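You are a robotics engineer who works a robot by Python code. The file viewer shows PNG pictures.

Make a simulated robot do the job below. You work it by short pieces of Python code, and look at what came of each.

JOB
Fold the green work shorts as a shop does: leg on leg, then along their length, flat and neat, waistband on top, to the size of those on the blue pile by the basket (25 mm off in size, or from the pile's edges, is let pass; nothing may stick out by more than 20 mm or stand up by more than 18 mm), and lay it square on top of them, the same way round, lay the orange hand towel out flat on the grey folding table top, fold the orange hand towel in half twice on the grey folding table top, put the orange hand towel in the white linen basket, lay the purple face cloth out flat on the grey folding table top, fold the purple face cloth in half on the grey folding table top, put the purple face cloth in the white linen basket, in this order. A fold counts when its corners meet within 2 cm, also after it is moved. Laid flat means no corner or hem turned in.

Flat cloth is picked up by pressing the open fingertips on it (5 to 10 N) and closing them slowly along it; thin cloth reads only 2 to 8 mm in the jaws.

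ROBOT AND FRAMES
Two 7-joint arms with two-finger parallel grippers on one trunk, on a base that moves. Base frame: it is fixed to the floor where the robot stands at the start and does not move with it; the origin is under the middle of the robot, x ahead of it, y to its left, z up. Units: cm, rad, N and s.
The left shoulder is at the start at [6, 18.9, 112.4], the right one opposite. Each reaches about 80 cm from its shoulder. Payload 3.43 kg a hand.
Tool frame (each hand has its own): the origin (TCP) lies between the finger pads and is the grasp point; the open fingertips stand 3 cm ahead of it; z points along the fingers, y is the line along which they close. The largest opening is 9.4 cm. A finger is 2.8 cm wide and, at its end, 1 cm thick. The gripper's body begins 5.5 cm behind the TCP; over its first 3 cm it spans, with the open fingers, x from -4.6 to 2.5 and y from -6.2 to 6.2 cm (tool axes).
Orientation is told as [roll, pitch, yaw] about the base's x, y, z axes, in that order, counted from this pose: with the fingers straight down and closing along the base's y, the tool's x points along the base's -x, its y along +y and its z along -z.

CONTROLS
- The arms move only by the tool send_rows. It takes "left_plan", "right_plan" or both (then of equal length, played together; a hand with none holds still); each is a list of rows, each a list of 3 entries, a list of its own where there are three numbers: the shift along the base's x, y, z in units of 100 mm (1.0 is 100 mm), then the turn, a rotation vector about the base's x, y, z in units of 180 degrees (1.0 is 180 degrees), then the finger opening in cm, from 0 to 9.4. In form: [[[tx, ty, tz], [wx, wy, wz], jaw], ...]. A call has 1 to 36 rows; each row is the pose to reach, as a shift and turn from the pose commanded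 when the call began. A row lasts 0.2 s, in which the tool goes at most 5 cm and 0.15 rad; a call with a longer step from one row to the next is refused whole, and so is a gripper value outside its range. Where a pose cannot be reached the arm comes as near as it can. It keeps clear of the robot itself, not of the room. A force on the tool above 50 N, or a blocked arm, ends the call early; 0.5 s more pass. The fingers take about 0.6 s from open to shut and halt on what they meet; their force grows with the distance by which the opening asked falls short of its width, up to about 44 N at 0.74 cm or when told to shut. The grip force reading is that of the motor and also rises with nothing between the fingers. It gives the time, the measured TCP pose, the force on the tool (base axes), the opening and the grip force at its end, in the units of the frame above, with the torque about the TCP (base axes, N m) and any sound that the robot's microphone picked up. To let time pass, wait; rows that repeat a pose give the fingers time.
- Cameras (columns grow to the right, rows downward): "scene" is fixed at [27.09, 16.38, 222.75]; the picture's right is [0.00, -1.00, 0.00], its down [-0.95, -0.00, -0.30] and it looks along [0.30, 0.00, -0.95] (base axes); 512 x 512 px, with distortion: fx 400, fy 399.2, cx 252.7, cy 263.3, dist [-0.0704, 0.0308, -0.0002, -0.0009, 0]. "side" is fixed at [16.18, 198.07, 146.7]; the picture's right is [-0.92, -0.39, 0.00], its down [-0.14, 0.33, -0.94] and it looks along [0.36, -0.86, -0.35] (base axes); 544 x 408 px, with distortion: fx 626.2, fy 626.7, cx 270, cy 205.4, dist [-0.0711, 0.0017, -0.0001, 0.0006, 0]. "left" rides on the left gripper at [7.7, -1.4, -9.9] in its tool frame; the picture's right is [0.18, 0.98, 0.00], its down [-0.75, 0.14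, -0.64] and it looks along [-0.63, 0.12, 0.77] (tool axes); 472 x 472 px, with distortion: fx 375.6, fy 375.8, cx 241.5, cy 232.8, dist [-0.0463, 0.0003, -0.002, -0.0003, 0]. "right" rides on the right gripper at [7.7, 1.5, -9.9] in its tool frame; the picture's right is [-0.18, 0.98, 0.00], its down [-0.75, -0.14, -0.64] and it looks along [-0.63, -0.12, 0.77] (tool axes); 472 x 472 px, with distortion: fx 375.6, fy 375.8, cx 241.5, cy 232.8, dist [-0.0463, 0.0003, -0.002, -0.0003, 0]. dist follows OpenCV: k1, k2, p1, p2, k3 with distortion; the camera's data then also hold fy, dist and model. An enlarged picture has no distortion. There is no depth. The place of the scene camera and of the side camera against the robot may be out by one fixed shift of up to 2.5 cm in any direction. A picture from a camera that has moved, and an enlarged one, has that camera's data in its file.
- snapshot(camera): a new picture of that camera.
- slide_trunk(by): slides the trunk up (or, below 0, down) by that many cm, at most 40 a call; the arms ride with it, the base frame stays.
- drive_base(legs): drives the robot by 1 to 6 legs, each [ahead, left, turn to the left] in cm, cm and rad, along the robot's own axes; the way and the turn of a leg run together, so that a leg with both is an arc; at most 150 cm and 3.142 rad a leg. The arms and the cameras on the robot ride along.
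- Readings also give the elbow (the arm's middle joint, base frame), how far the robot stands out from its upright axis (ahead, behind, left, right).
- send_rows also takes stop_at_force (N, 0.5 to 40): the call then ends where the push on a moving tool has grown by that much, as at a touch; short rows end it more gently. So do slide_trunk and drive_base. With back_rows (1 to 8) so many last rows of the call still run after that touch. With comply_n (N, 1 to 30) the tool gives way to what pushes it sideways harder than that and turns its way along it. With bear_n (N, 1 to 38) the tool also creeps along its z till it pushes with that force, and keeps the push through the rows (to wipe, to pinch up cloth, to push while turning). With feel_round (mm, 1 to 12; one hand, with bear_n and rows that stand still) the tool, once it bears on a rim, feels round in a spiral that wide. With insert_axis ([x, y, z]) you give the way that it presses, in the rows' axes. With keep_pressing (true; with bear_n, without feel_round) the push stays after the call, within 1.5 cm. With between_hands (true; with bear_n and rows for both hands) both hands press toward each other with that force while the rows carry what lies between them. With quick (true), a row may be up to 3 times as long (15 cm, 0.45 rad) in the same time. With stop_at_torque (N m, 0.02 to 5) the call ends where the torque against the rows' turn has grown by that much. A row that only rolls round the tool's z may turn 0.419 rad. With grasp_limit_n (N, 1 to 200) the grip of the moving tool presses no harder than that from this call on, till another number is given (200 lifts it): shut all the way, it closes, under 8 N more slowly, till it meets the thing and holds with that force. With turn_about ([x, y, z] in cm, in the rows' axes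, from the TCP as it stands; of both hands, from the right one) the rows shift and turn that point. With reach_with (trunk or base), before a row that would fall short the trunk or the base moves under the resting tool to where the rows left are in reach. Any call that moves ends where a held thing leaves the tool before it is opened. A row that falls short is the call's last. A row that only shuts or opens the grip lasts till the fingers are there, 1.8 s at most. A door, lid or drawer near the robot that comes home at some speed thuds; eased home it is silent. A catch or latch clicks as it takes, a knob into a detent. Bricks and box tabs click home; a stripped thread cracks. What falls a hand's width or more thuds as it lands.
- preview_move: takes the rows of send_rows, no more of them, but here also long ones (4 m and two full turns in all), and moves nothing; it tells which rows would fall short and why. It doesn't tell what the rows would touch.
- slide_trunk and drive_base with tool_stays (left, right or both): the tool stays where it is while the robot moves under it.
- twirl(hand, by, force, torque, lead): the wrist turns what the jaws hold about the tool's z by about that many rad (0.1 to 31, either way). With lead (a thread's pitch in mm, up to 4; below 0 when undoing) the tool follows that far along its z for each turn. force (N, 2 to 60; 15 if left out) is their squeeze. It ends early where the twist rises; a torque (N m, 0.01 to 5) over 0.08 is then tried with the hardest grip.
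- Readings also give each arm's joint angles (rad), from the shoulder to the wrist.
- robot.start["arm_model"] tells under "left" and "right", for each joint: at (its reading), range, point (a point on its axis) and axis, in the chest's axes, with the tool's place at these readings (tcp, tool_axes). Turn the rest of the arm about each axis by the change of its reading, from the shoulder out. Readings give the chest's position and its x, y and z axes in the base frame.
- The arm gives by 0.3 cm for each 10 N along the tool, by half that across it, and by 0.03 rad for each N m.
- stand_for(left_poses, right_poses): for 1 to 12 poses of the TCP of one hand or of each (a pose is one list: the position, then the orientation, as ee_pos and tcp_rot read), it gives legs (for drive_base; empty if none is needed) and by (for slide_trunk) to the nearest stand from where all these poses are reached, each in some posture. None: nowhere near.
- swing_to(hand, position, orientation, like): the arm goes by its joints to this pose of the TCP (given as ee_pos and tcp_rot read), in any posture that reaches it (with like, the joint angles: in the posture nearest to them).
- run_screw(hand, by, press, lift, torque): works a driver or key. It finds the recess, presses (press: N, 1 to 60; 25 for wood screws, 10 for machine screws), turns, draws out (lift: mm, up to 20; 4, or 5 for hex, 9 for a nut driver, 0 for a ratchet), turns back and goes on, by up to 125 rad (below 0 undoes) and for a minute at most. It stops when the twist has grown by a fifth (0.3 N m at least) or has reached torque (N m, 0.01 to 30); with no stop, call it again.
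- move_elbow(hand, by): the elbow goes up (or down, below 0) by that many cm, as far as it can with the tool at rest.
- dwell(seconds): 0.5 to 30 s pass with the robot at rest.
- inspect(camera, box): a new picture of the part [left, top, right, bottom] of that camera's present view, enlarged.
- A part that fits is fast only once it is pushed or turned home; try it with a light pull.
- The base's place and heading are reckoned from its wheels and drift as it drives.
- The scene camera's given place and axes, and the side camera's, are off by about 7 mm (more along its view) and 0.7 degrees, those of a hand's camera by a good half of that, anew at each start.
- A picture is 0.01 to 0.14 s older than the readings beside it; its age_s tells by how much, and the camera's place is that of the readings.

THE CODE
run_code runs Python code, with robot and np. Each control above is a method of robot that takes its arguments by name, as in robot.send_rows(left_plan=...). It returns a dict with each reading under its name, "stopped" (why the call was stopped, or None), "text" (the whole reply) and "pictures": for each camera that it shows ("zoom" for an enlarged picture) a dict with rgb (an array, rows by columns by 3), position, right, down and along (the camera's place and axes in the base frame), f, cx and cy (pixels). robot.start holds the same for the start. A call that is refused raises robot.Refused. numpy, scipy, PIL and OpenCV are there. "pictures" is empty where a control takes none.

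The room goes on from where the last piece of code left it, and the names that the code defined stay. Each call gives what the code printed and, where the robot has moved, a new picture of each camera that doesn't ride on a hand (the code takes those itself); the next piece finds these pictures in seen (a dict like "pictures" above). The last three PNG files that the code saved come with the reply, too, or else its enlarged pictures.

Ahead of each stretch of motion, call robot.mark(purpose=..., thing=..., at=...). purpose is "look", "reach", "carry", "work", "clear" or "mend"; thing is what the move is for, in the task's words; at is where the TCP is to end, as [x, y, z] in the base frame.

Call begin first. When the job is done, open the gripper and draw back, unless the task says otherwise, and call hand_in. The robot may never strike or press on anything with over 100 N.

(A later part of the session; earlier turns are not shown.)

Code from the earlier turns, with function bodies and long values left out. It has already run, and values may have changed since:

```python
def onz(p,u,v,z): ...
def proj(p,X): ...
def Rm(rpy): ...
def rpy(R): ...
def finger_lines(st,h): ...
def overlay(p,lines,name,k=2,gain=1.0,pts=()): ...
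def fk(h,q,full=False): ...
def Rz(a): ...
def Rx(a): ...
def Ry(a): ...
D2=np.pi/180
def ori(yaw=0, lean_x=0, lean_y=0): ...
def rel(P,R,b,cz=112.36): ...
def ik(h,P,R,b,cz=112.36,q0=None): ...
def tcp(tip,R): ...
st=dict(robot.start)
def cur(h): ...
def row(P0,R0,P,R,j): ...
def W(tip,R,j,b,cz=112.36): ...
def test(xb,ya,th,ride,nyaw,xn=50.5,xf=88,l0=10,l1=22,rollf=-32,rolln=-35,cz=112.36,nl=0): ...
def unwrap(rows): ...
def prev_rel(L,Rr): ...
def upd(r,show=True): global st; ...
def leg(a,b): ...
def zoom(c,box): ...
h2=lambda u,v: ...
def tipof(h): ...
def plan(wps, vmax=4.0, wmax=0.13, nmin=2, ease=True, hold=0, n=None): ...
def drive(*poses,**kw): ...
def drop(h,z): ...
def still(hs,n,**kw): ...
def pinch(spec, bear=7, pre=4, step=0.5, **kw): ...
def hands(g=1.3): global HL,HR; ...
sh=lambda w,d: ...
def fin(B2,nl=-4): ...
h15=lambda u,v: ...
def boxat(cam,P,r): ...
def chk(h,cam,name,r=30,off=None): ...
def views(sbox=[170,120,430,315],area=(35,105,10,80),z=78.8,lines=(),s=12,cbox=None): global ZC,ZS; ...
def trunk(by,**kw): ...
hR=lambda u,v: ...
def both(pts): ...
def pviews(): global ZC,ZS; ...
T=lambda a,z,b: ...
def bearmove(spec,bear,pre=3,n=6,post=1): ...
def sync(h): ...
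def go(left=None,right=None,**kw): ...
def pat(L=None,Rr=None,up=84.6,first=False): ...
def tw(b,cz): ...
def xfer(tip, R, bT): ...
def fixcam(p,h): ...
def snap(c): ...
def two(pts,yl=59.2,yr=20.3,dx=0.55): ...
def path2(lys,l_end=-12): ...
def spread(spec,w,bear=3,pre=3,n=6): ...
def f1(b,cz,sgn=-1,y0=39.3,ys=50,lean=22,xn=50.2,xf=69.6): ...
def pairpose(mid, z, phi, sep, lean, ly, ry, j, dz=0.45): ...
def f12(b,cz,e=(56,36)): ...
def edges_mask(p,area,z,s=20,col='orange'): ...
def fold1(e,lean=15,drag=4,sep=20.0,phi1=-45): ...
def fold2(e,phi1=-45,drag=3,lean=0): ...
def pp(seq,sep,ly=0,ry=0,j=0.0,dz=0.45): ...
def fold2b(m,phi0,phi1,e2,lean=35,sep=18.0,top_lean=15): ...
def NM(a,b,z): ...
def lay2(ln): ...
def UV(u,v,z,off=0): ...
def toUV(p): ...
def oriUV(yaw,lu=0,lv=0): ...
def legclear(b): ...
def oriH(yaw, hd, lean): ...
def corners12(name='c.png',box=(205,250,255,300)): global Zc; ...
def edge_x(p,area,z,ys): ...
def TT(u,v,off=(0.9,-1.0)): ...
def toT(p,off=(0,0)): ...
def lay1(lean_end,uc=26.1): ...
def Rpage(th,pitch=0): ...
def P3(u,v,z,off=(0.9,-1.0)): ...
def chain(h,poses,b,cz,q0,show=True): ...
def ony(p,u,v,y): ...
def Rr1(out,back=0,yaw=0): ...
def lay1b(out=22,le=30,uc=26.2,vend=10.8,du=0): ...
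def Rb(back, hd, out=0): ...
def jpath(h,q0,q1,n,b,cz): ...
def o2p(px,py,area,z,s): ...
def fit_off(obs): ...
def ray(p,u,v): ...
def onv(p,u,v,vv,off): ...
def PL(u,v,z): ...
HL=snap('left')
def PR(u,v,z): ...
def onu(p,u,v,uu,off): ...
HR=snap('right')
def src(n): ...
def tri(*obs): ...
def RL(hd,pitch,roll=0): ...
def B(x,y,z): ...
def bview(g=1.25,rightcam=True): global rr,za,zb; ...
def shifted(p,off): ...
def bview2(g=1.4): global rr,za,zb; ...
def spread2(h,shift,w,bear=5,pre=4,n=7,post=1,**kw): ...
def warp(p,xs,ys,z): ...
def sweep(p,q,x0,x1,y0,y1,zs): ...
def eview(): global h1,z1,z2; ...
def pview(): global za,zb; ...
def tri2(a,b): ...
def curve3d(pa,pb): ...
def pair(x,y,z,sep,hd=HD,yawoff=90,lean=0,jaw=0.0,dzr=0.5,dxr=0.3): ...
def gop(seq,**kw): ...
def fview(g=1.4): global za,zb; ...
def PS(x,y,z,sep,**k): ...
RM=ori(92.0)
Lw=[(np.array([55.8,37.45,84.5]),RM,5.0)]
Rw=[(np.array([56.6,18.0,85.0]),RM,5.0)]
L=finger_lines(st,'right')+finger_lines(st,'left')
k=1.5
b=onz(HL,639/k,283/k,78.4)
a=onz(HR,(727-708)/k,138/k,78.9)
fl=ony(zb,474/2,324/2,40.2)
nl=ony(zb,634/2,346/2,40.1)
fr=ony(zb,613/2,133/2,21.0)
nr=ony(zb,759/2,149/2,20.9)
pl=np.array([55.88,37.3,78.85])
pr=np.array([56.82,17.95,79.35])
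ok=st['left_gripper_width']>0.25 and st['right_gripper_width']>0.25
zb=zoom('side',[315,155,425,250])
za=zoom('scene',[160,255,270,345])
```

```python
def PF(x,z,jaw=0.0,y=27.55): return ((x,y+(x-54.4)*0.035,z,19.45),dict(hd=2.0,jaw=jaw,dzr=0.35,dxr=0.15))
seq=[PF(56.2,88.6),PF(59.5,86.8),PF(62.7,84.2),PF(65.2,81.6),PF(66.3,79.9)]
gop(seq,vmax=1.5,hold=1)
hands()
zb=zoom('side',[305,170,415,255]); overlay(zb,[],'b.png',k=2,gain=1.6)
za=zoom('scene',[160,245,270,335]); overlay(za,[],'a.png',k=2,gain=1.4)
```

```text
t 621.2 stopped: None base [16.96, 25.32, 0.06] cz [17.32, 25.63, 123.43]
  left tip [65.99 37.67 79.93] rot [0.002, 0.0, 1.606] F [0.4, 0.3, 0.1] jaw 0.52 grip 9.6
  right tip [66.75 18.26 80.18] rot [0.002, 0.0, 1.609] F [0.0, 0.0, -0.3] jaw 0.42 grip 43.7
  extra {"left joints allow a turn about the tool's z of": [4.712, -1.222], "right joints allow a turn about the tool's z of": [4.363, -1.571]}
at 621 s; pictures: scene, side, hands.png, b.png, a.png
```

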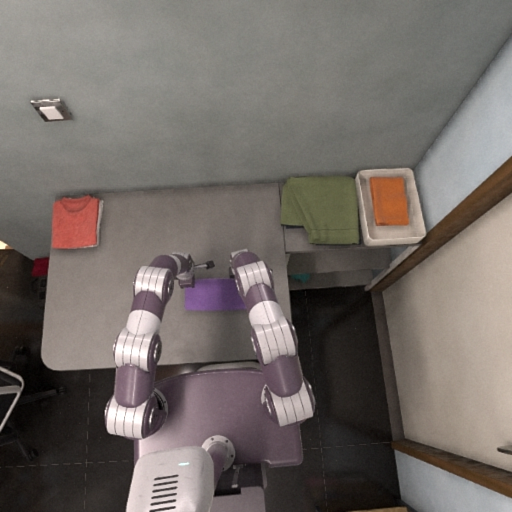

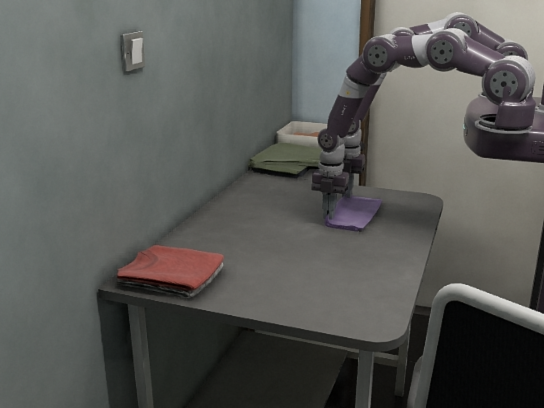

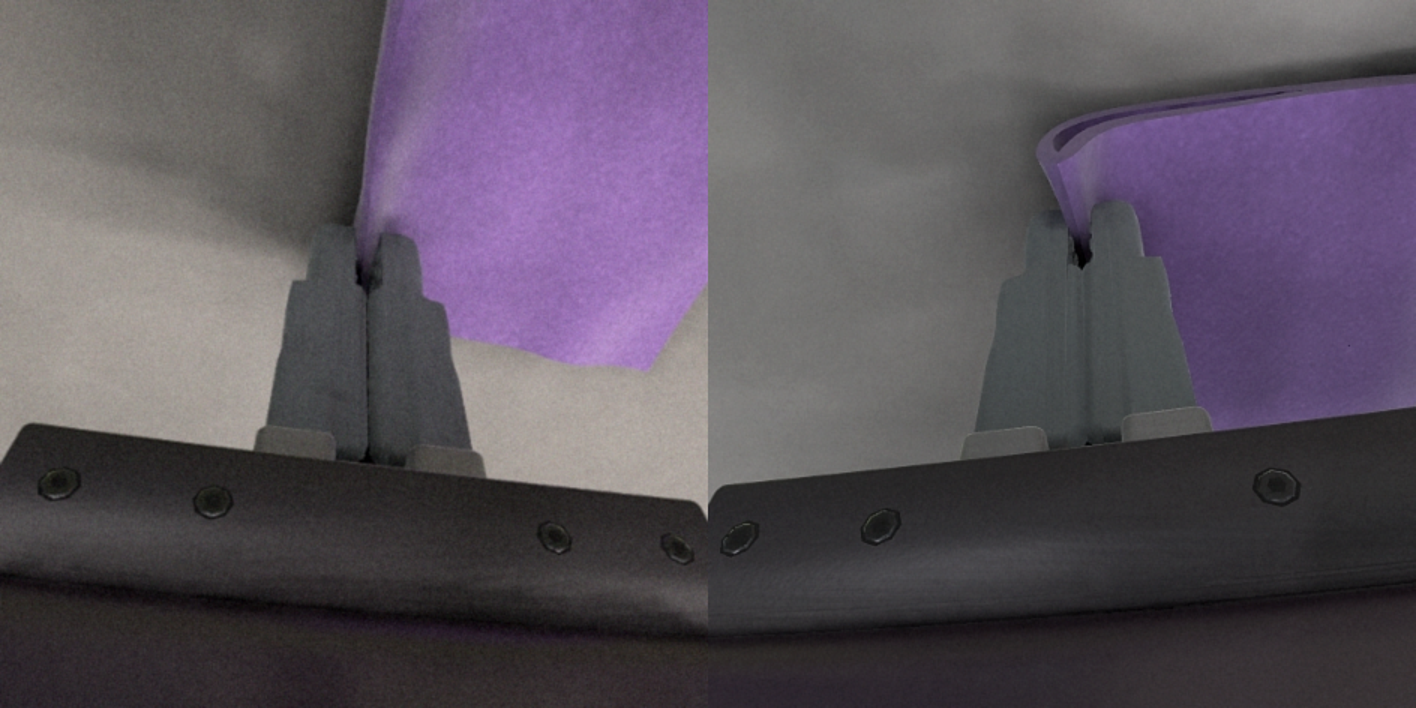

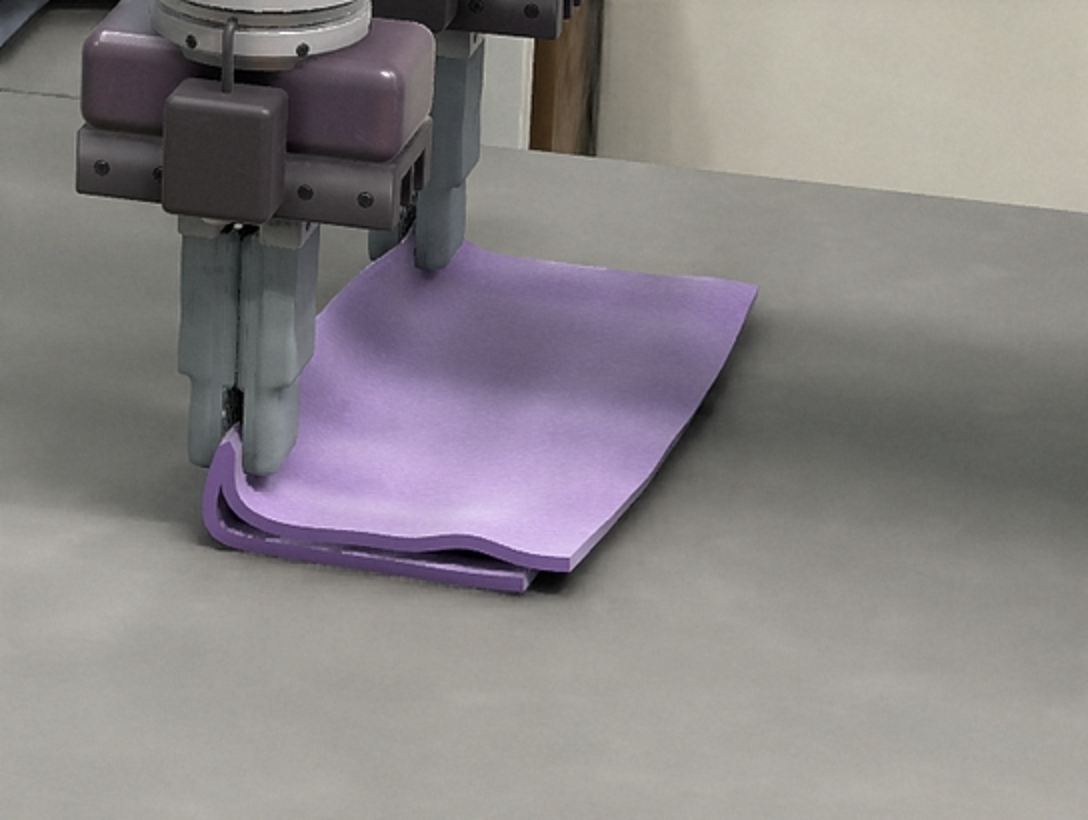

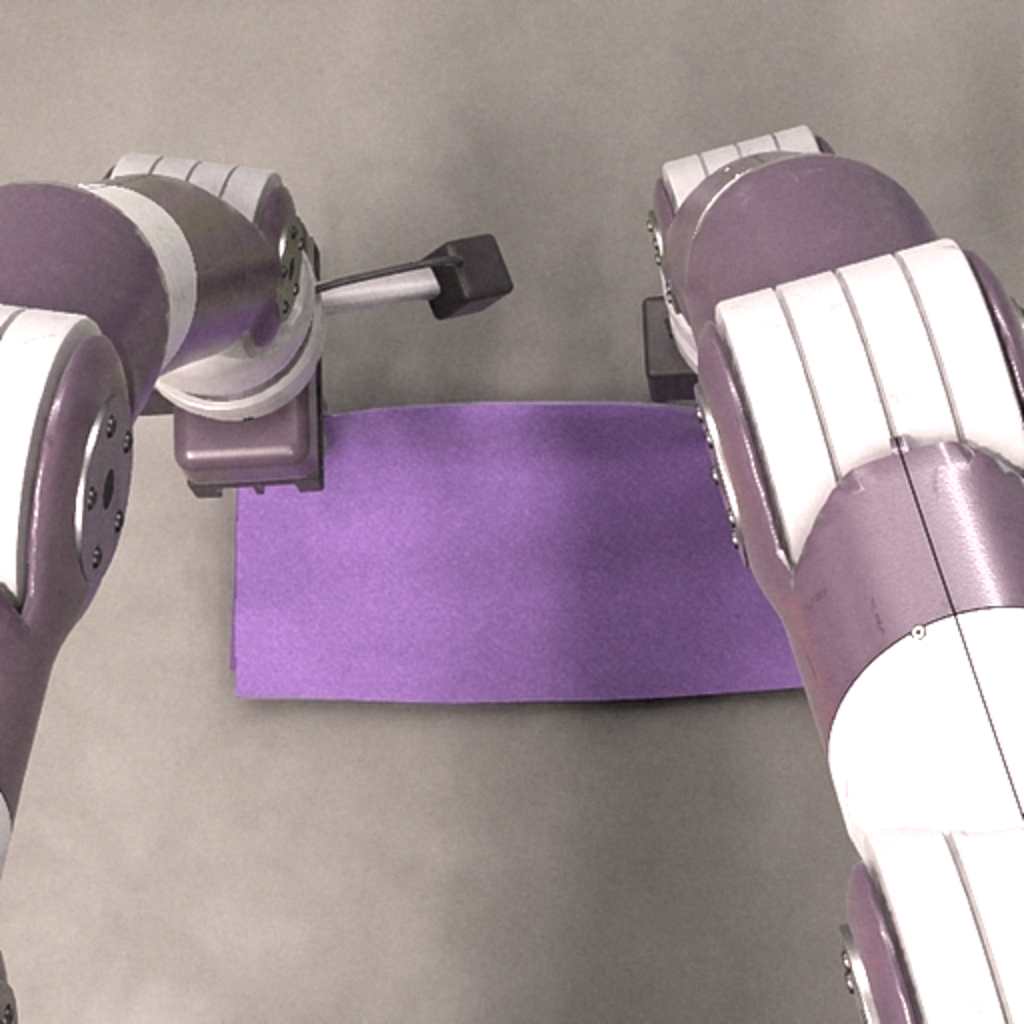

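```python
robot.mark(purpose='clear',thing='purple face cloth',at=[60,27.7,89])
gop([PF(67.2,80.2,2.6),PF(68.3,80.8,5.0)],n=5,ease=False,hold=1)
def PG(x,z,jaw,sep=20.6,y=27.6): return ((x,y+(x-54.4)*0.035,z,sep),dict(hd=2.0,jaw=jaw,dzr=0.35,dxr=0.15))
gop([PG(66.5,85.5,5.0,19.8),PG(59.0,86.0,5.0)],vmax=2.5,hold=2)
hands()
zb=zoom('side',[305,170,415,255]); overlay(zb,[],'b.png',k=2,gain=1.6)
za=zoom('scene',[160,245,270,335]); overlay(za,[],'a.png',k=2,gain=1.4)
```

```text
t 622.5 stopped: None base [16.96, 25.32, 0.06] cz [17.34, 25.64, 123.43]
  left tip [67.98 37.74 80.79] rot [0.007, 0.0, 1.606] F [0.4, 0.1, 0.2] jaw 5.02 grip 0.1
  right tip [68.74 18.3  81.03] rot [0.007, 0.001, 1.609] F [0.1, -0.5, -0.2] jaw 5.02 grip 0.0
  extra {"left joints allow a turn about the tool's z of": [4.712, -1.222], "right joints allow a turn about the tool's z of": [4.363, -1.571]}
t 624.3 stopped: None base [16.96, 25.32, 0.06] cz [17.28, 25.63, 123.43]
  left tip [58.66 38.04 86.08] rot [0.005, 0.0, 1.606] F [0.3, 0.1, 0.3] jaw 5.02 grip 0.1
  right tip [59.5  17.44 86.27] rot [0.007, 0.0, 1.611] F [0.4, -0.4, 0.1] jaw 5.02 grip 0.0
  extra {'left_mean force': [0.1, 0.31, 0.41], 'right_mean force': [-0.11, -0.35, 0.01], "left joints allow a turn about the tool's z of": [4.712, -1.222], "right joints allow a turn about the tool's z of": [4.189, -1.571]}
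at 624 s; pictures: scene, side, hands.png, b.png, a.png
```

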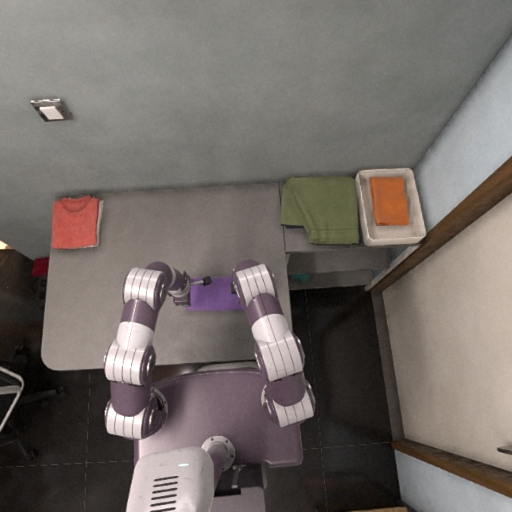

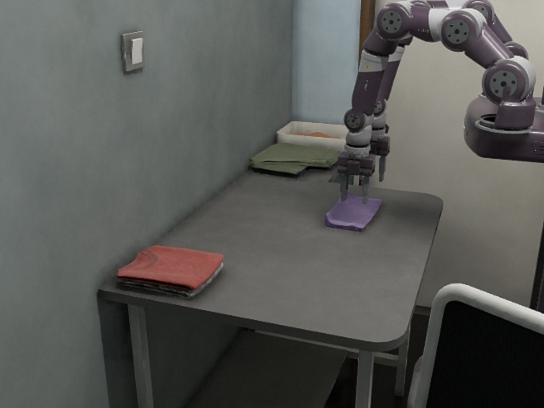

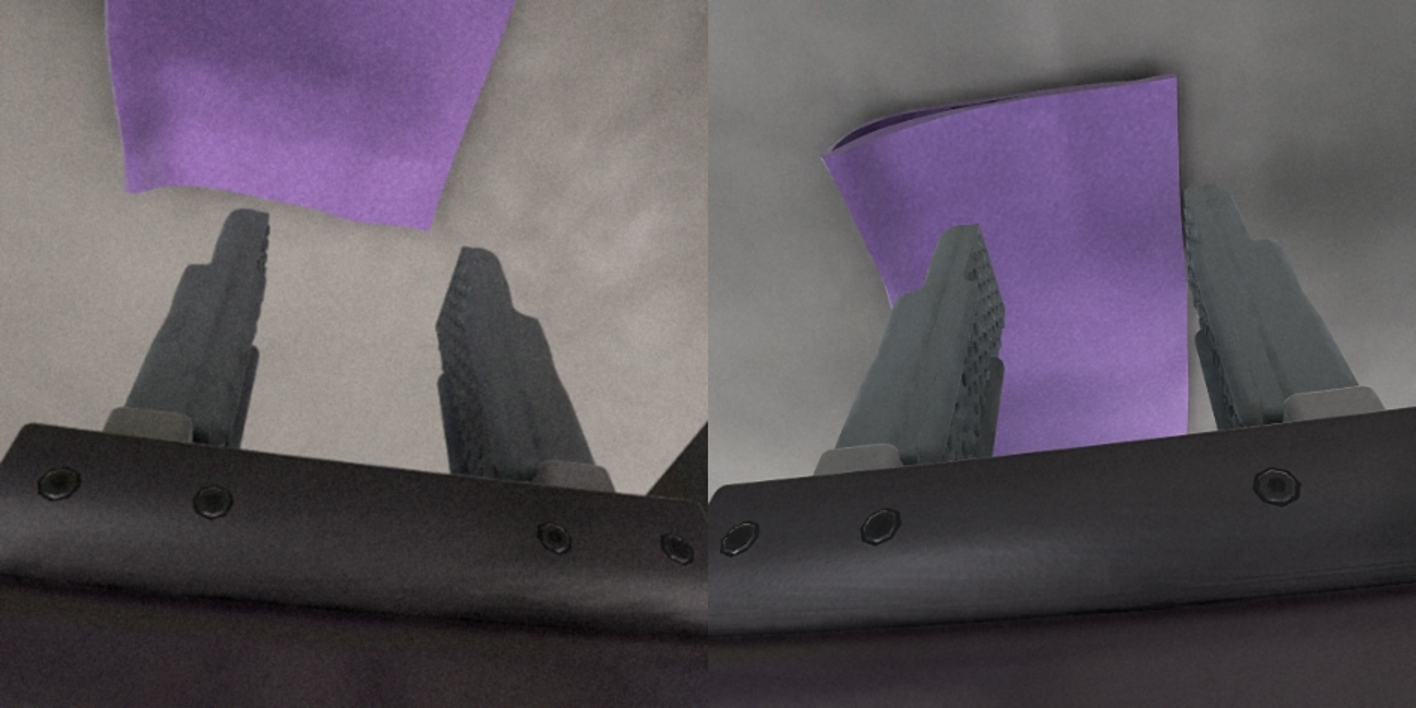

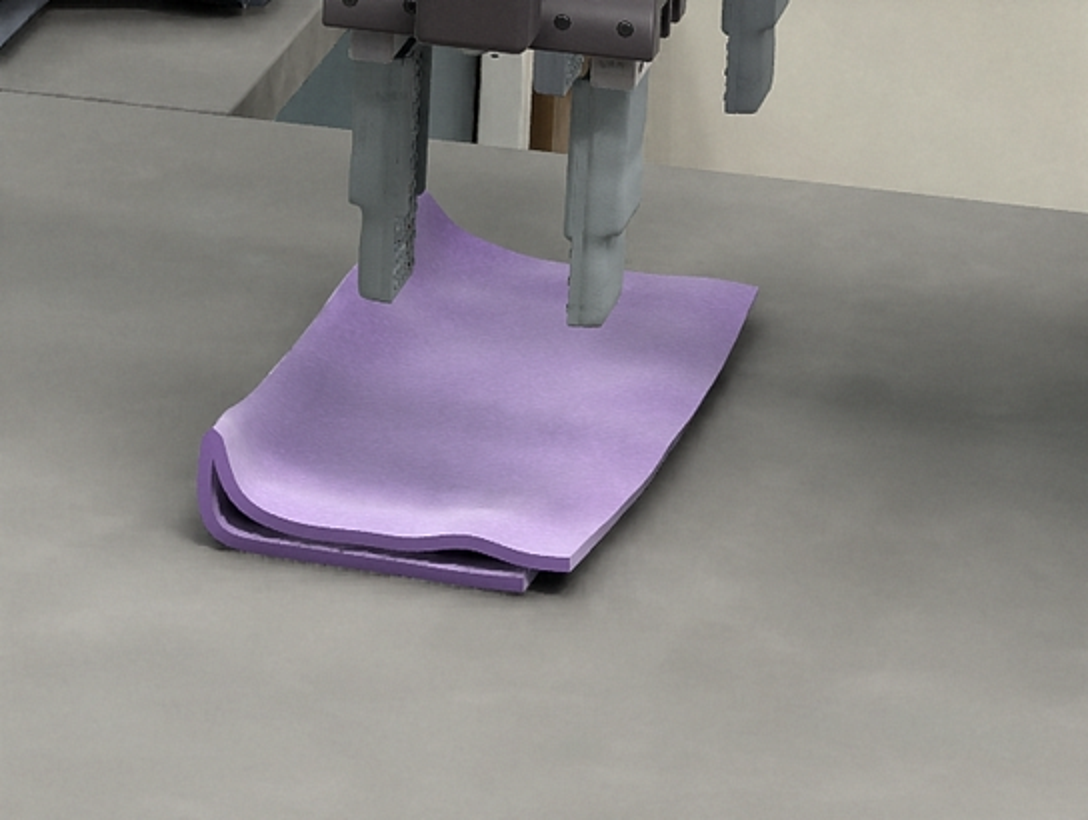

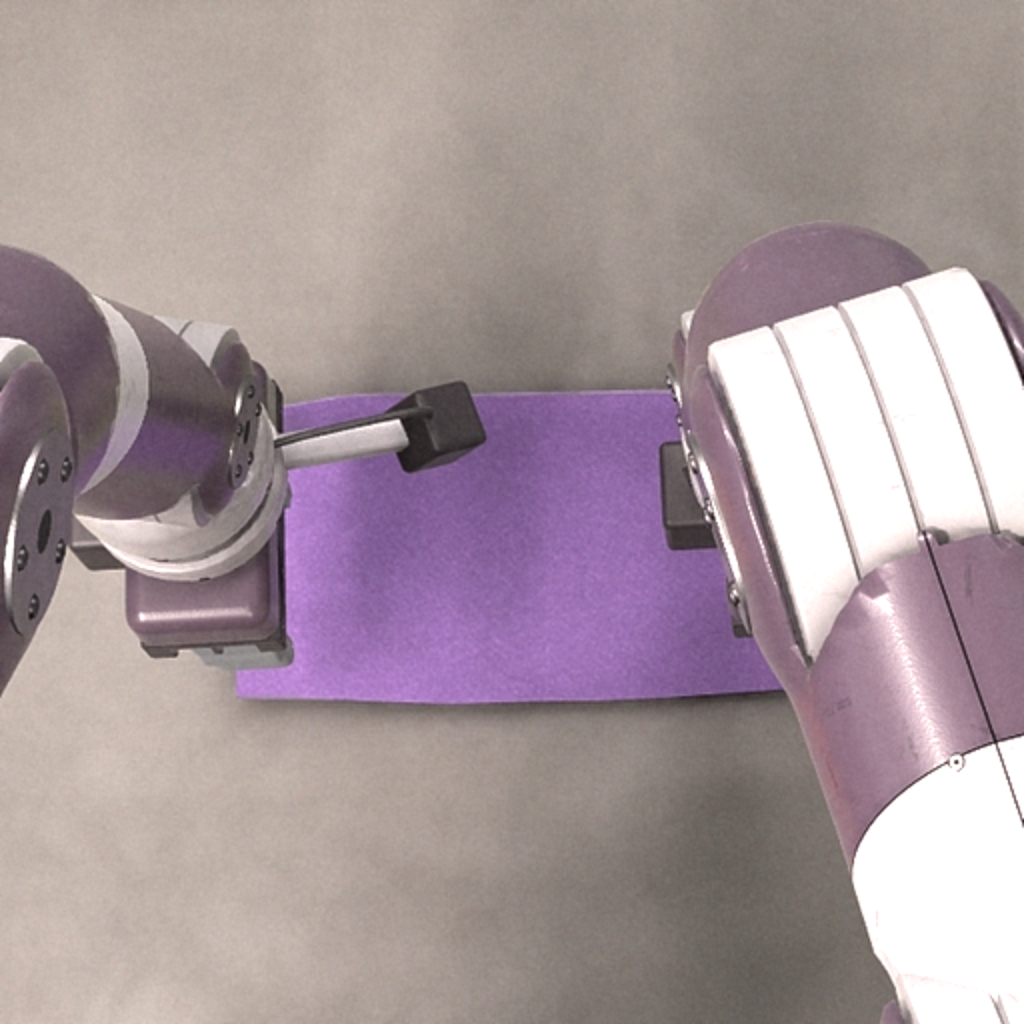

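```python
h1=fixcam(zoom('right',[250,20,330,100]),'right'); overlay(h1,[],'a.png',k=2,gain=1.9)
z2=zoom('side',[348,220,372,238]); overlay(z2,[],'b.png',k=2,gain=1.7)
h2=fixcam(zoom('right',[60,20,330,160]),'right'); overlay(h2,[],'c.png',k=2,gain=1.8)
```

```text
at 624 s; pictures: a.png, b.png, c.png
```

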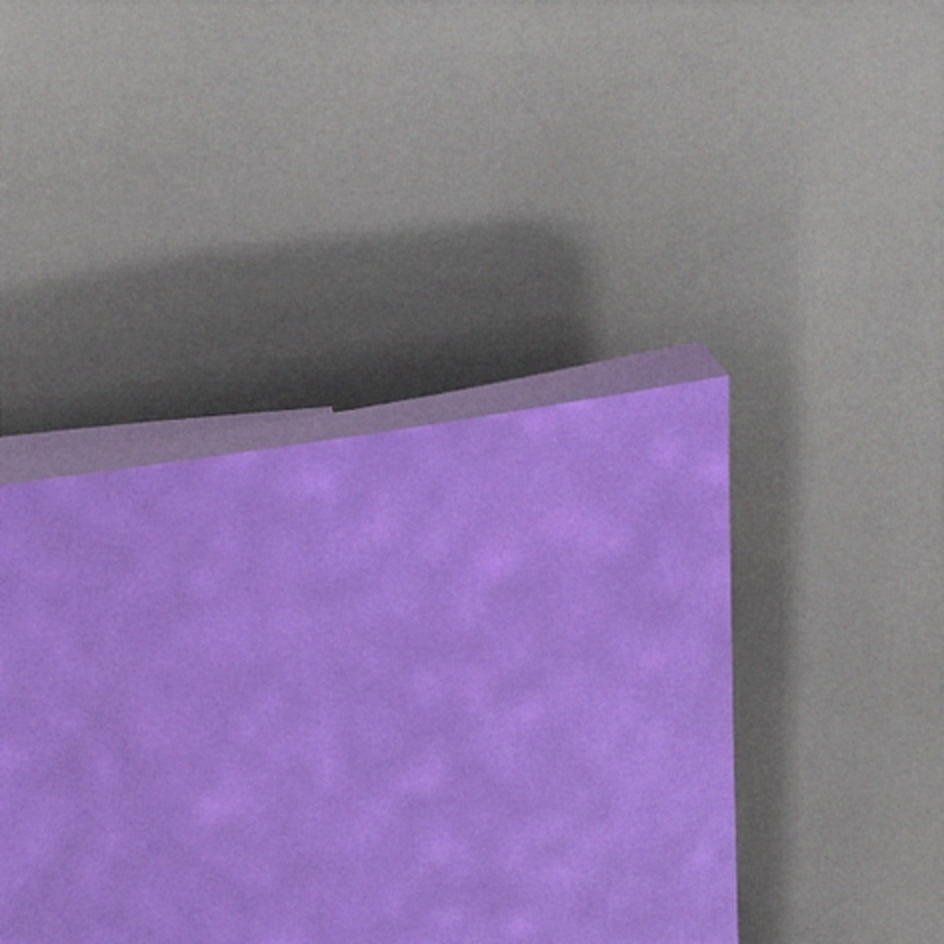

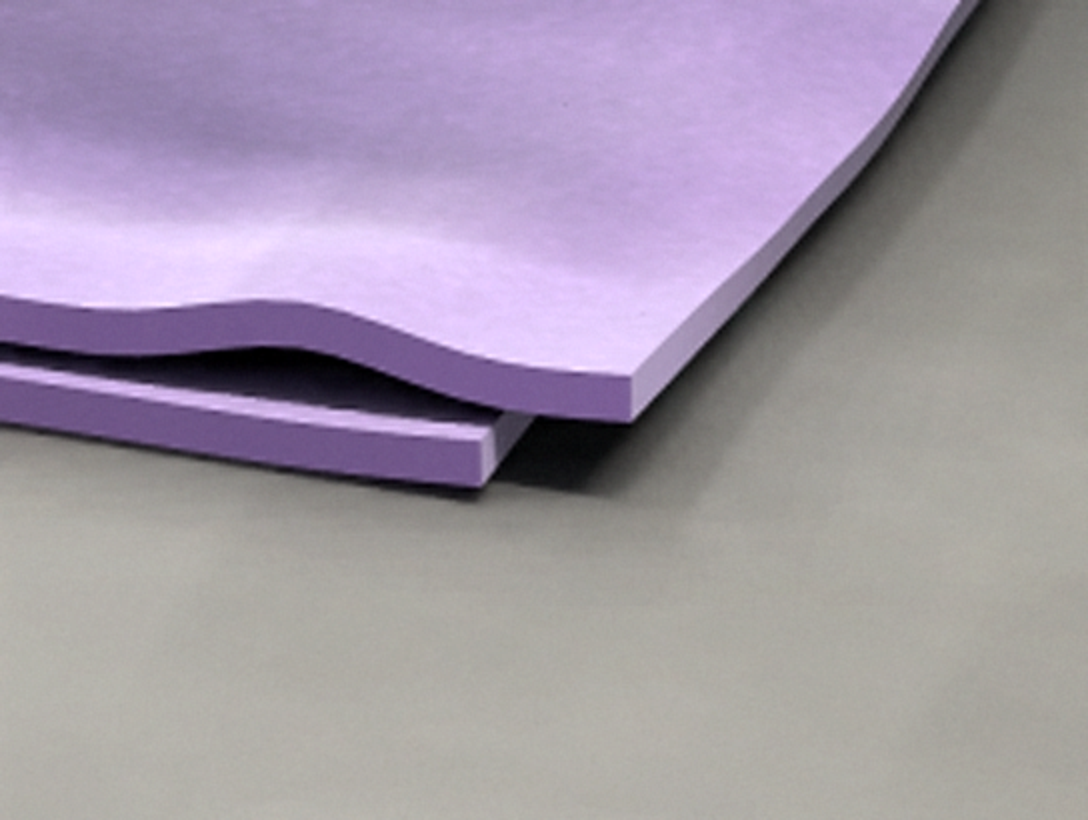

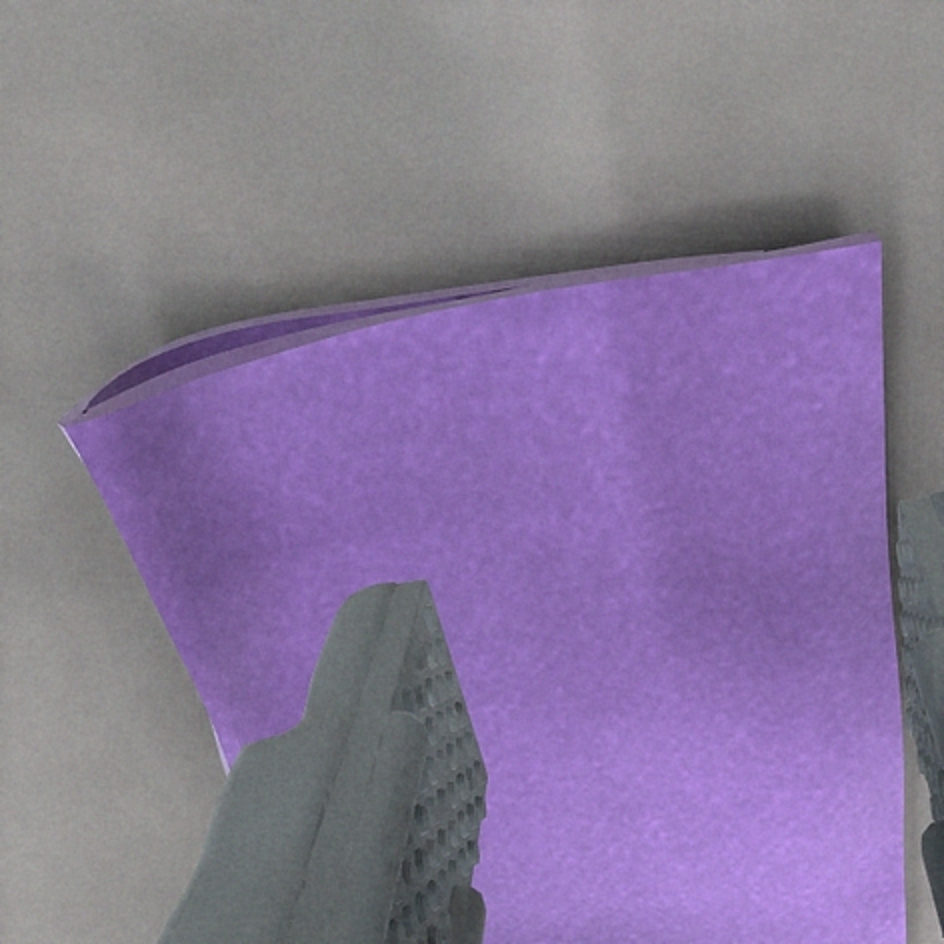

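```python
rb=onz(h1,331/2,407/2,78.4); rt=onz(h1,700/2,343/2,78.85); print('right bottom',rb,'top',rt,np.linalg.norm((rb-rt)[:2]))
lb=onz(z2,482/2,486/2,78.35); lt=ony(z2,632/2,421/2,lb[1]-0.25); print('left bottom',lb,'top',lt,np.linalg.norm((lb-lt)[:2]))
k=1.5
print('HL top corner',onz(HL,431/k,229/k,78.9),'edge',onz(HL,470/k,120/k,78.9),'left edge',onz(HL,300/k,207/k,78.9))
print('HR top corner',onz(h1,728/2,377/2,79.25),'edge',onz(h1,737/2,940/2,79.25))
# reach at the basket
def RB(hd,lx,ly): # closing axis across the basket, hand yaw hd, fingers leaning toward +x by lx, +y by ly
    return ori(hd,lx,ly)
for bx,by,bh in [(45,-24,2.6),(47,-25,0)]:
  bb=(bx,by,bh*D2)
  for cz in (123,118):
    print('base',bx,by,bh,cz)
    for h,t,R,q0 in [('left',[106,-44,94],RB(3,22,-22),[-0.6,1,0.4,1.0,0,0.5,0.6]),('left',[106,-37.5,84],RB(3,22,-22),[-0.6,1,0.4,1.0,0,0.5,0.6]),
                     ('right',[87,-45,94],RB(3,5,-10),[0,1,0.4,1.3,0,0.5,0]),('right',[87,-38.5,84],RB(3,5,-15),[0,1,0.4,1.3,0,0.5,0])]:
        r=ik(h,tcp(np.array(t,float),R),R,bb,cz,np.array(q0)); print('  ',h,t,r[0],round(r[1],2))
```

```text
right bottom [57.7  15.44 78.4 ] top [56.09 15.3  78.85] 1.6176827590071075
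left bottom [56.06 41.22 78.35] top [54.79 40.97 79.09] 1.2938988735384933
HL top corner [55.39 40.05 78.9 ] edge [55.3  35.74 78.9 ] left edge [60.58 40.24 78.9 ]
HR top corner [56.03 15.35 79.25] edge [56.05 17.84 79.25]
base 45 -24 2.6 123
   left [106, -44, 94] [-0.63  1.31  0.17  0.63  0.18  0.51  0.58] 0.0
   left [106, -37.5, 84] [-0.52  1.4   0.35  0.56  0.41  0.35  0.25] 0.0
   right [87, -45, 94] [-0.    0.3   0.87  1.62 -0.59  0.32  0.55] 0.0
   right [87, -38.5, 84] [-0.25  0.52  1.17  1.14 -0.77  0.4   0.96] 0.0
base 45 -24 2.6 118
   left [106, -44, 94] [-0.63  1.18  0.19  0.69  0.16  0.56  0.59] 0.0
   left [106, -37.5, 84] [-0.52  1.21  0.41  0.67  0.4   0.36  0.26] 0.0
   right [87, -45, 94] [-0.    0.28  0.64  1.81 -0.49  0.38  0.44] 0.0
   right [87, -38.5, 84] [-0.25  0.42  1.03  1.36 -0.72  0.42  0.91] 0.0
base 47 -25 0 123
   left [106, -44, 94] [-0.59  1.1   0.35  0.82  0.23  0.36  0.52] 0.0
   left [106, -37.5, 84] [-0.48  1.17  0.69  0.53  0.52  0.27  0.14] 0.0
   right [87, -45, 94] [-0.09  0.25  0.93  1.63 -0.6   0.32  0.6 ] 0.0
   right [87, -38.5, 84] [-0.34  0.5   1.2   1.15 -0.76  0.4   1.  ] 0.0
base 47 -25 0 118
   left [106, -44, 94] [-0.59  0.99  0.34  0.88  0.2   0.42  0.56] 0.0
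   left [106, -37.5, 84] [-0.48  1.    0.69  0.68  0.5   0.28  0.16] 0.0
   right [87, -45, 94] [-0.09  0.23  0.68  1.83 -0.51  0.38  0.5 ] 0.0
   right [87, -38.5, 84] [-0.34  0.39  1.06  1.37 -0.72  0.42  0.96] 0.0
at 624 s; pictures: none, as the robot has not moved
```

```python
print('left crease',tri((HL,128/k,192/k),(shifted(zb,-np.array([0.7,-1.0,-0.3])),213/2,427/2)),onz(HL,128/k,192/k,81.4))
print('right crease',onz(HR,(821-708)/k,157/k,81.7),onz(HR,(821-708)/k,157/k,82.2))
def LN(x,z,lean,hl=-7.7,hr=13.0,jaw=0.0,sep=19.45):
    y=27.55+(x-54.4)*0.035
    a,b=pair(x,y,z,sep,hd=2.0,dzr=0.3,dxr=0.15)
    return (a[0],oriH(92,hl,lean),jaw),(b[0],oriH(92,hr,lean),jaw)
print(oriH(92,0,55)[:,2])
seqL=[LN(66.6,80,0),LN(68,86,3),LN(71.5,91,15),LN(73.5,91,32),LN(73.8,89.3,48,-4,8),LN(70.8,86,55,-1,5),LN(67.3,82.6,55,0,4),LN(64.6,80.5,55,0,4)]
bb=tuple(st['robot x, y, heading']); cz=st['chest position'][2]
for i,h in enumerate(('left','right')):
    q=np.array(st[h+'_joint angles'])
    for s in seqL:
        t,R,_=s[i]; q,e=ik(h,tcp(t,R),R,bb,cz,q); print(h,t.round(1),q,round(e,2))
go(left=[s[0] for s in seqL],right=[s[1] for s in seqL],dry=True,wmax=0.1)
```

```text
left crease (array([66.31, 39.72, 81.44]), [0.14, 0.14]) [66.18 39.7  81.4 ]
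right crease [67.7  15.45 81.7 ] [67.45 15.29 82.2 ]
[ 0.82  0.   -0.57]
left [66.3 37.7 80. ] [-0.21  1.21  0.29  1.23  0.    0.42  1.76] 0.0
left [67.7 37.7 86. ] [-0.21  1.04  0.29  1.35 -0.    0.42  1.75] 0.0
left [71.2 37.9 91. ] [-0.19  0.88  0.32  1.46  0.    0.22  1.74] 0.0
left [73.2 37.9 91. ] [-0.19  0.82  0.45  1.56 -0.02 -0.25  1.75] 0.0
left [73.5 37.9 89.3] [-0.22  0.89  0.59  1.56  0.09 -0.73  1.66] 0.0
left [70.5 37.8 86. ] [-0.27  1.    0.7   1.52  0.19 -1.03  1.64] 0.0
left [67.  37.7 82.6] [-0.32  1.09  0.75  1.49  0.23 -1.14  1.66] 0.0
left [64.3 37.6 80.5] [-0.35  1.15  0.79  1.47  0.25 -1.22  1.69] 0.0
right [67.1 18.3 80.3] [-0.2   1.1   0.5   1.1   0.    0.44 -1.35] 0.0
right [68.5 18.3 86.3] [-0.19  0.92  0.51  1.21 -0.    0.44 -1.35] 0.0
right [72.  18.4 91.3] [-0.18  0.75  0.56  1.32 -0.01  0.25 -1.36] 0.0
right [74.  18.5 91.3] [-0.17  0.68  0.71  1.4   0.01 -0.2  -1.38] 0.0
right [74.3 18.5 89.6] [-0.21  0.74  0.85  1.39  0.16 -0.68 -1.5 ] 0.0
right [71.3 18.4 86.3] [-0.28  0.85  0.96  1.34  0.25 -0.97 -1.52] 0.0
right [67.8 18.3 82.9] [-0.33  0.95  1.01  1.31  0.3  -1.07 -1.49] 0.0
right [65.1 18.2 80.8] [-0.37  1.01  1.05  1.28  0.32 -1.14 -1.46] 0.0
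PREVIEW 18 rows: every row is in reach
at 624 s; pictures: scene, side
```

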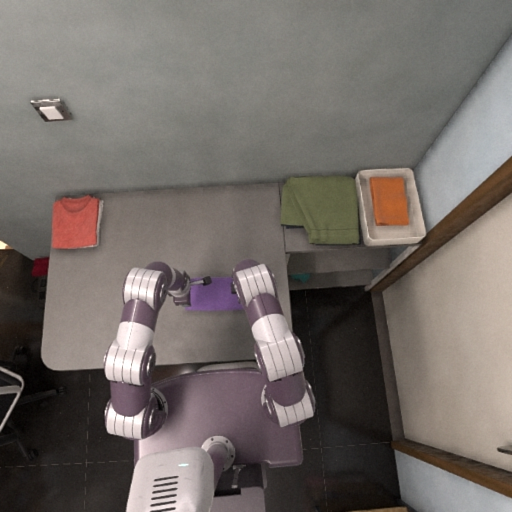

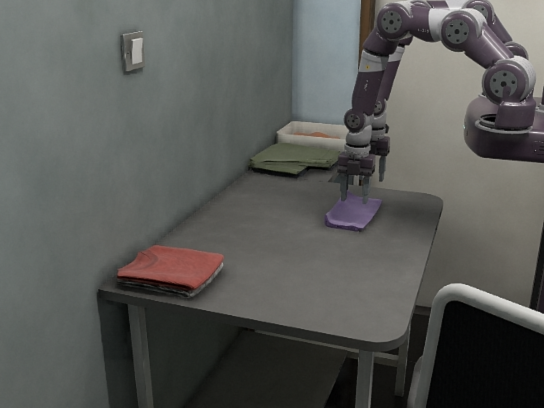

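```python
robot.mark(purpose='mend',thing='purple face cloth',at=[66.9,27.8,83])
pl=np.array([66.45,38.1,79.75]); pr=np.array([67.5,17.5,80.05])
go(left=[(pl+[-1.2,0,4.2],RM,4.6),(pl,RM,4.4)],right=[(pr+[-1.2,0,4.2],RM,4.6),(pr,RM,4.4)],vmax=2.2)
go(left=[(pl,RM,0.0)],right=[(pr,RM,0.0)],n=7,ease=False,hold=3)
ok=st['left_gripper_width']>0.25 and st['right_gripper_width']>0.25
print(ok)
def LN(x,z,lean,hl=-7.7,hr=13.0,jaw=0.0,sep=20.6):
    y=27.38+(x-54.4)*0.035
    a,b=pair(x,y,z,sep,hd=2.0,dzr=0.3,dxr=0.25)
    return (a[0],oriH(92,hl,lean),jaw),(b[0],oriH(92,hr,lean),jaw)
def gol(seq,**k): return go(left=[s[0] for s in seq],right=[s[1] for s in seq],**k)
if ok:
    gol([LN(67.5,86,3,-7.2,12),LN(71,91,15,-7.2,12),LN(73.5,91,32,-7.2,12),LN(73.8,89.8,48,-4,8)],vmax=2.0,wmax=0.1,hold=2)
hands()
zb=zoom('side',[280,150,400,250]); overlay(zb,[],'b.png',k=2,gain=1.6)
```

```text
t 625.9 stopped: None base [16.96, 25.32, 0.06] cz [17.32, 25.63, 123.43]
  left tip [66.46 38.13 79.74] rot [0.004, 0.002, 1.606] F [0.3, 0.3, 0.7] jaw 4.42 grip 0.1
  right tip [67.51 17.46 79.96] rot [0.003, 0.002, 1.609] F [0.0, -0.3, -0.1] jaw 4.42 grip 0.0
  extra {"left joints allow a turn about the tool's z of": [4.712, -1.222], "right joints allow a turn about the tool's z of": [4.363, -1.571]}
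t 633.8 stopped: None base [16.96, 25.32, 0.06] cz [17.31, 25.63, 123.43]
  left tip [66.46 38.13 79.83] rot [0.0, 0.002, 1.606] F [0.4, 0.4, 0.7] jaw 0.39 grip 44.2
  right tip [67.46 17.5  79.91] rot [0.003, 0.002, 1.611] F [0.1, -0.1, -0.2] jaw 0.39 grip 44.4
  extra {'left_mean force': [0.46, 0.29, 0.41], 'right_mean force': [0.01, -0.16, -0.01], "left joints allow a turn about the tool's z of": [4.712, -1.222], "right joints allow a turn about the tool's z of": [4.363, -1.571]}
True
t 637.9 stopped: None base [16.96, 25.32, 0.06] cz [17.27, 25.63, 123.43]
  left tip [73.47 38.4  89.86] rot [-0.831, 0.075, 1.567] F [0.2, 0.5, 1.1] jaw 0.39 grip 44.0
  right tip [74.4  17.77 90.01] rot [-0.828, -0.072, 1.642] F [-0.7, 0.8, -1.3] jaw 0.39 grip 44.1
  extra {'left_mean force': [0.18, 0.59, 0.98], 'right_mean force': [-0.36, 0.69, -1.21], "left joints allow a turn about the tool's z of": [4.538, -1.222], "right joints allow a turn about the tool's z of": [4.538, -1.396]}
at 639 s; pictures: scene, side, hands.png, b.png
```

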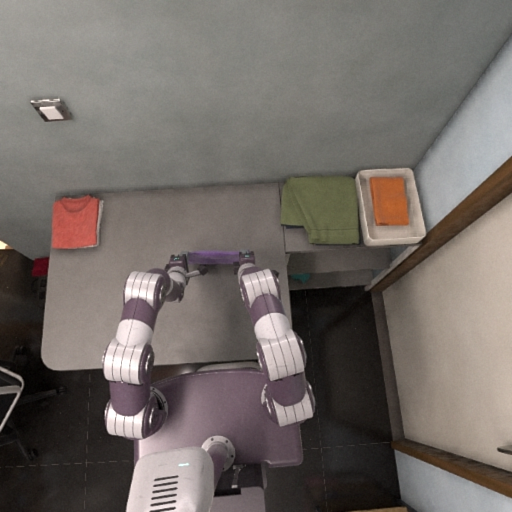

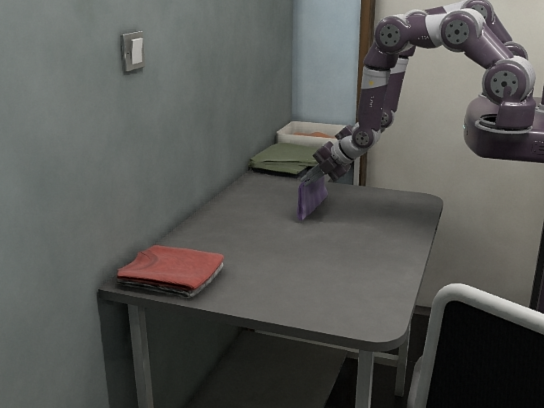

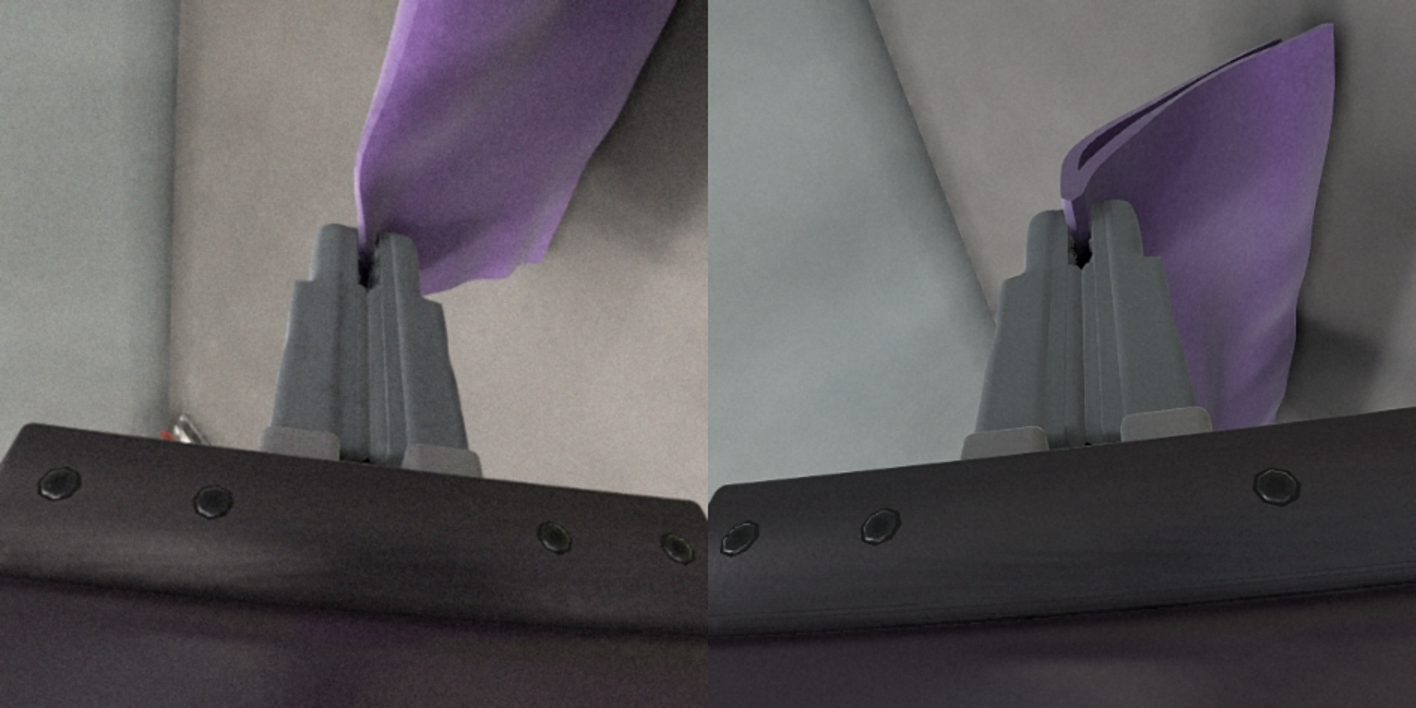

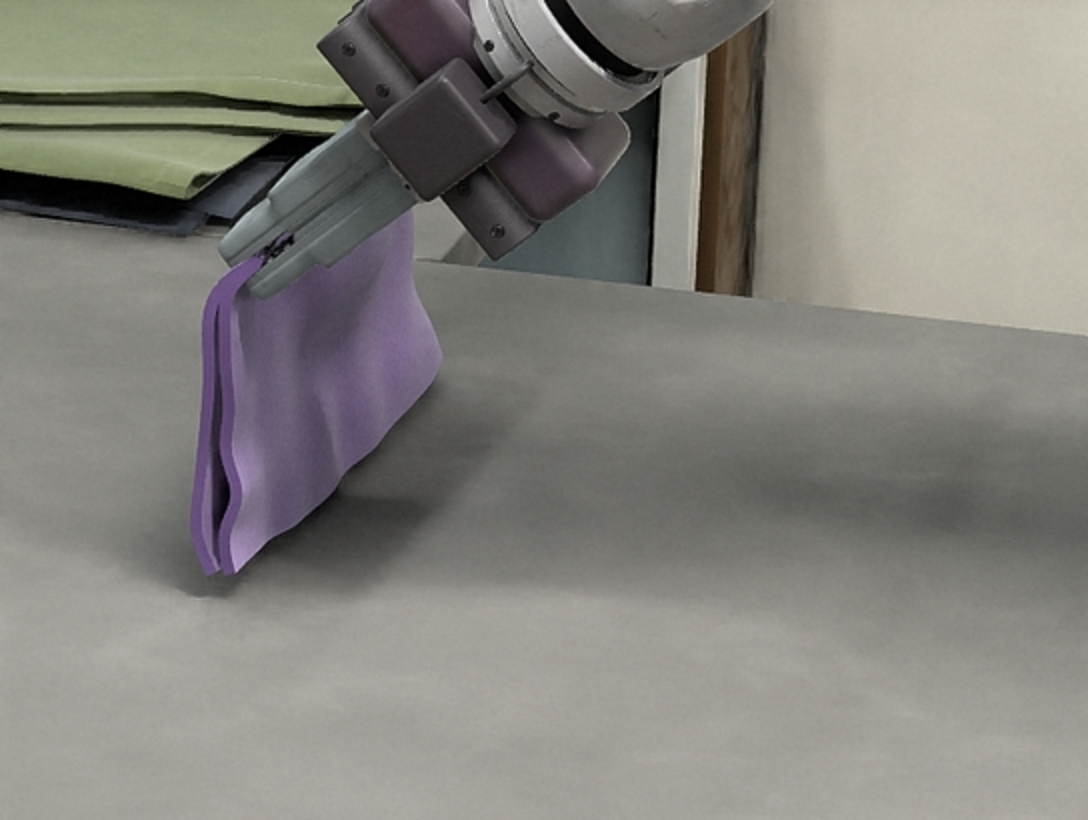

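```python
seq=[LN(72.3,87.8,56,-2,6),LN(69.5,85.3,60,0,4),LN(66,82.2,60,1,3),LN(63.2,80.3,60,1.5,2.5)]
gol(seq,dry=True)
gol(seq,vmax=1.6,wmax=0.1,hold=1)
hands()
zb=zoom('side',[280,180,380,255]); overlay(zb,[],'b.png',k=2,gain=1.6)
za=zoom('scene',[160,225,270,315]); overlay(za,[],'a.png',k=2,gain=1.4)
```

```text
PREVIEW 6 rows: every row is in reach
t 644.2 stopped: None base [16.96, 25.32, 0.06] cz [17.23, 25.61, 123.46]
  left tip [62.87 38.03 80.33] rot [-1.044, 0.009, 1.602] F [0.2, 0.6, 1.5] jaw 0.39 grip 44.0
  right tip [63.8  17.4  80.45] rot [-1.045, -0.003, 1.607] F [-0.7, 0.7, -1.3] jaw 0.39 grip 44.6
  extra {"left joints allow a turn about the tool's z of": [4.712, -1.222], "right joints allow a turn about the tool's z of": [4.538, -1.571]}
at 644 s; pictures: scene, side, hands.png, b.png, a.png
```

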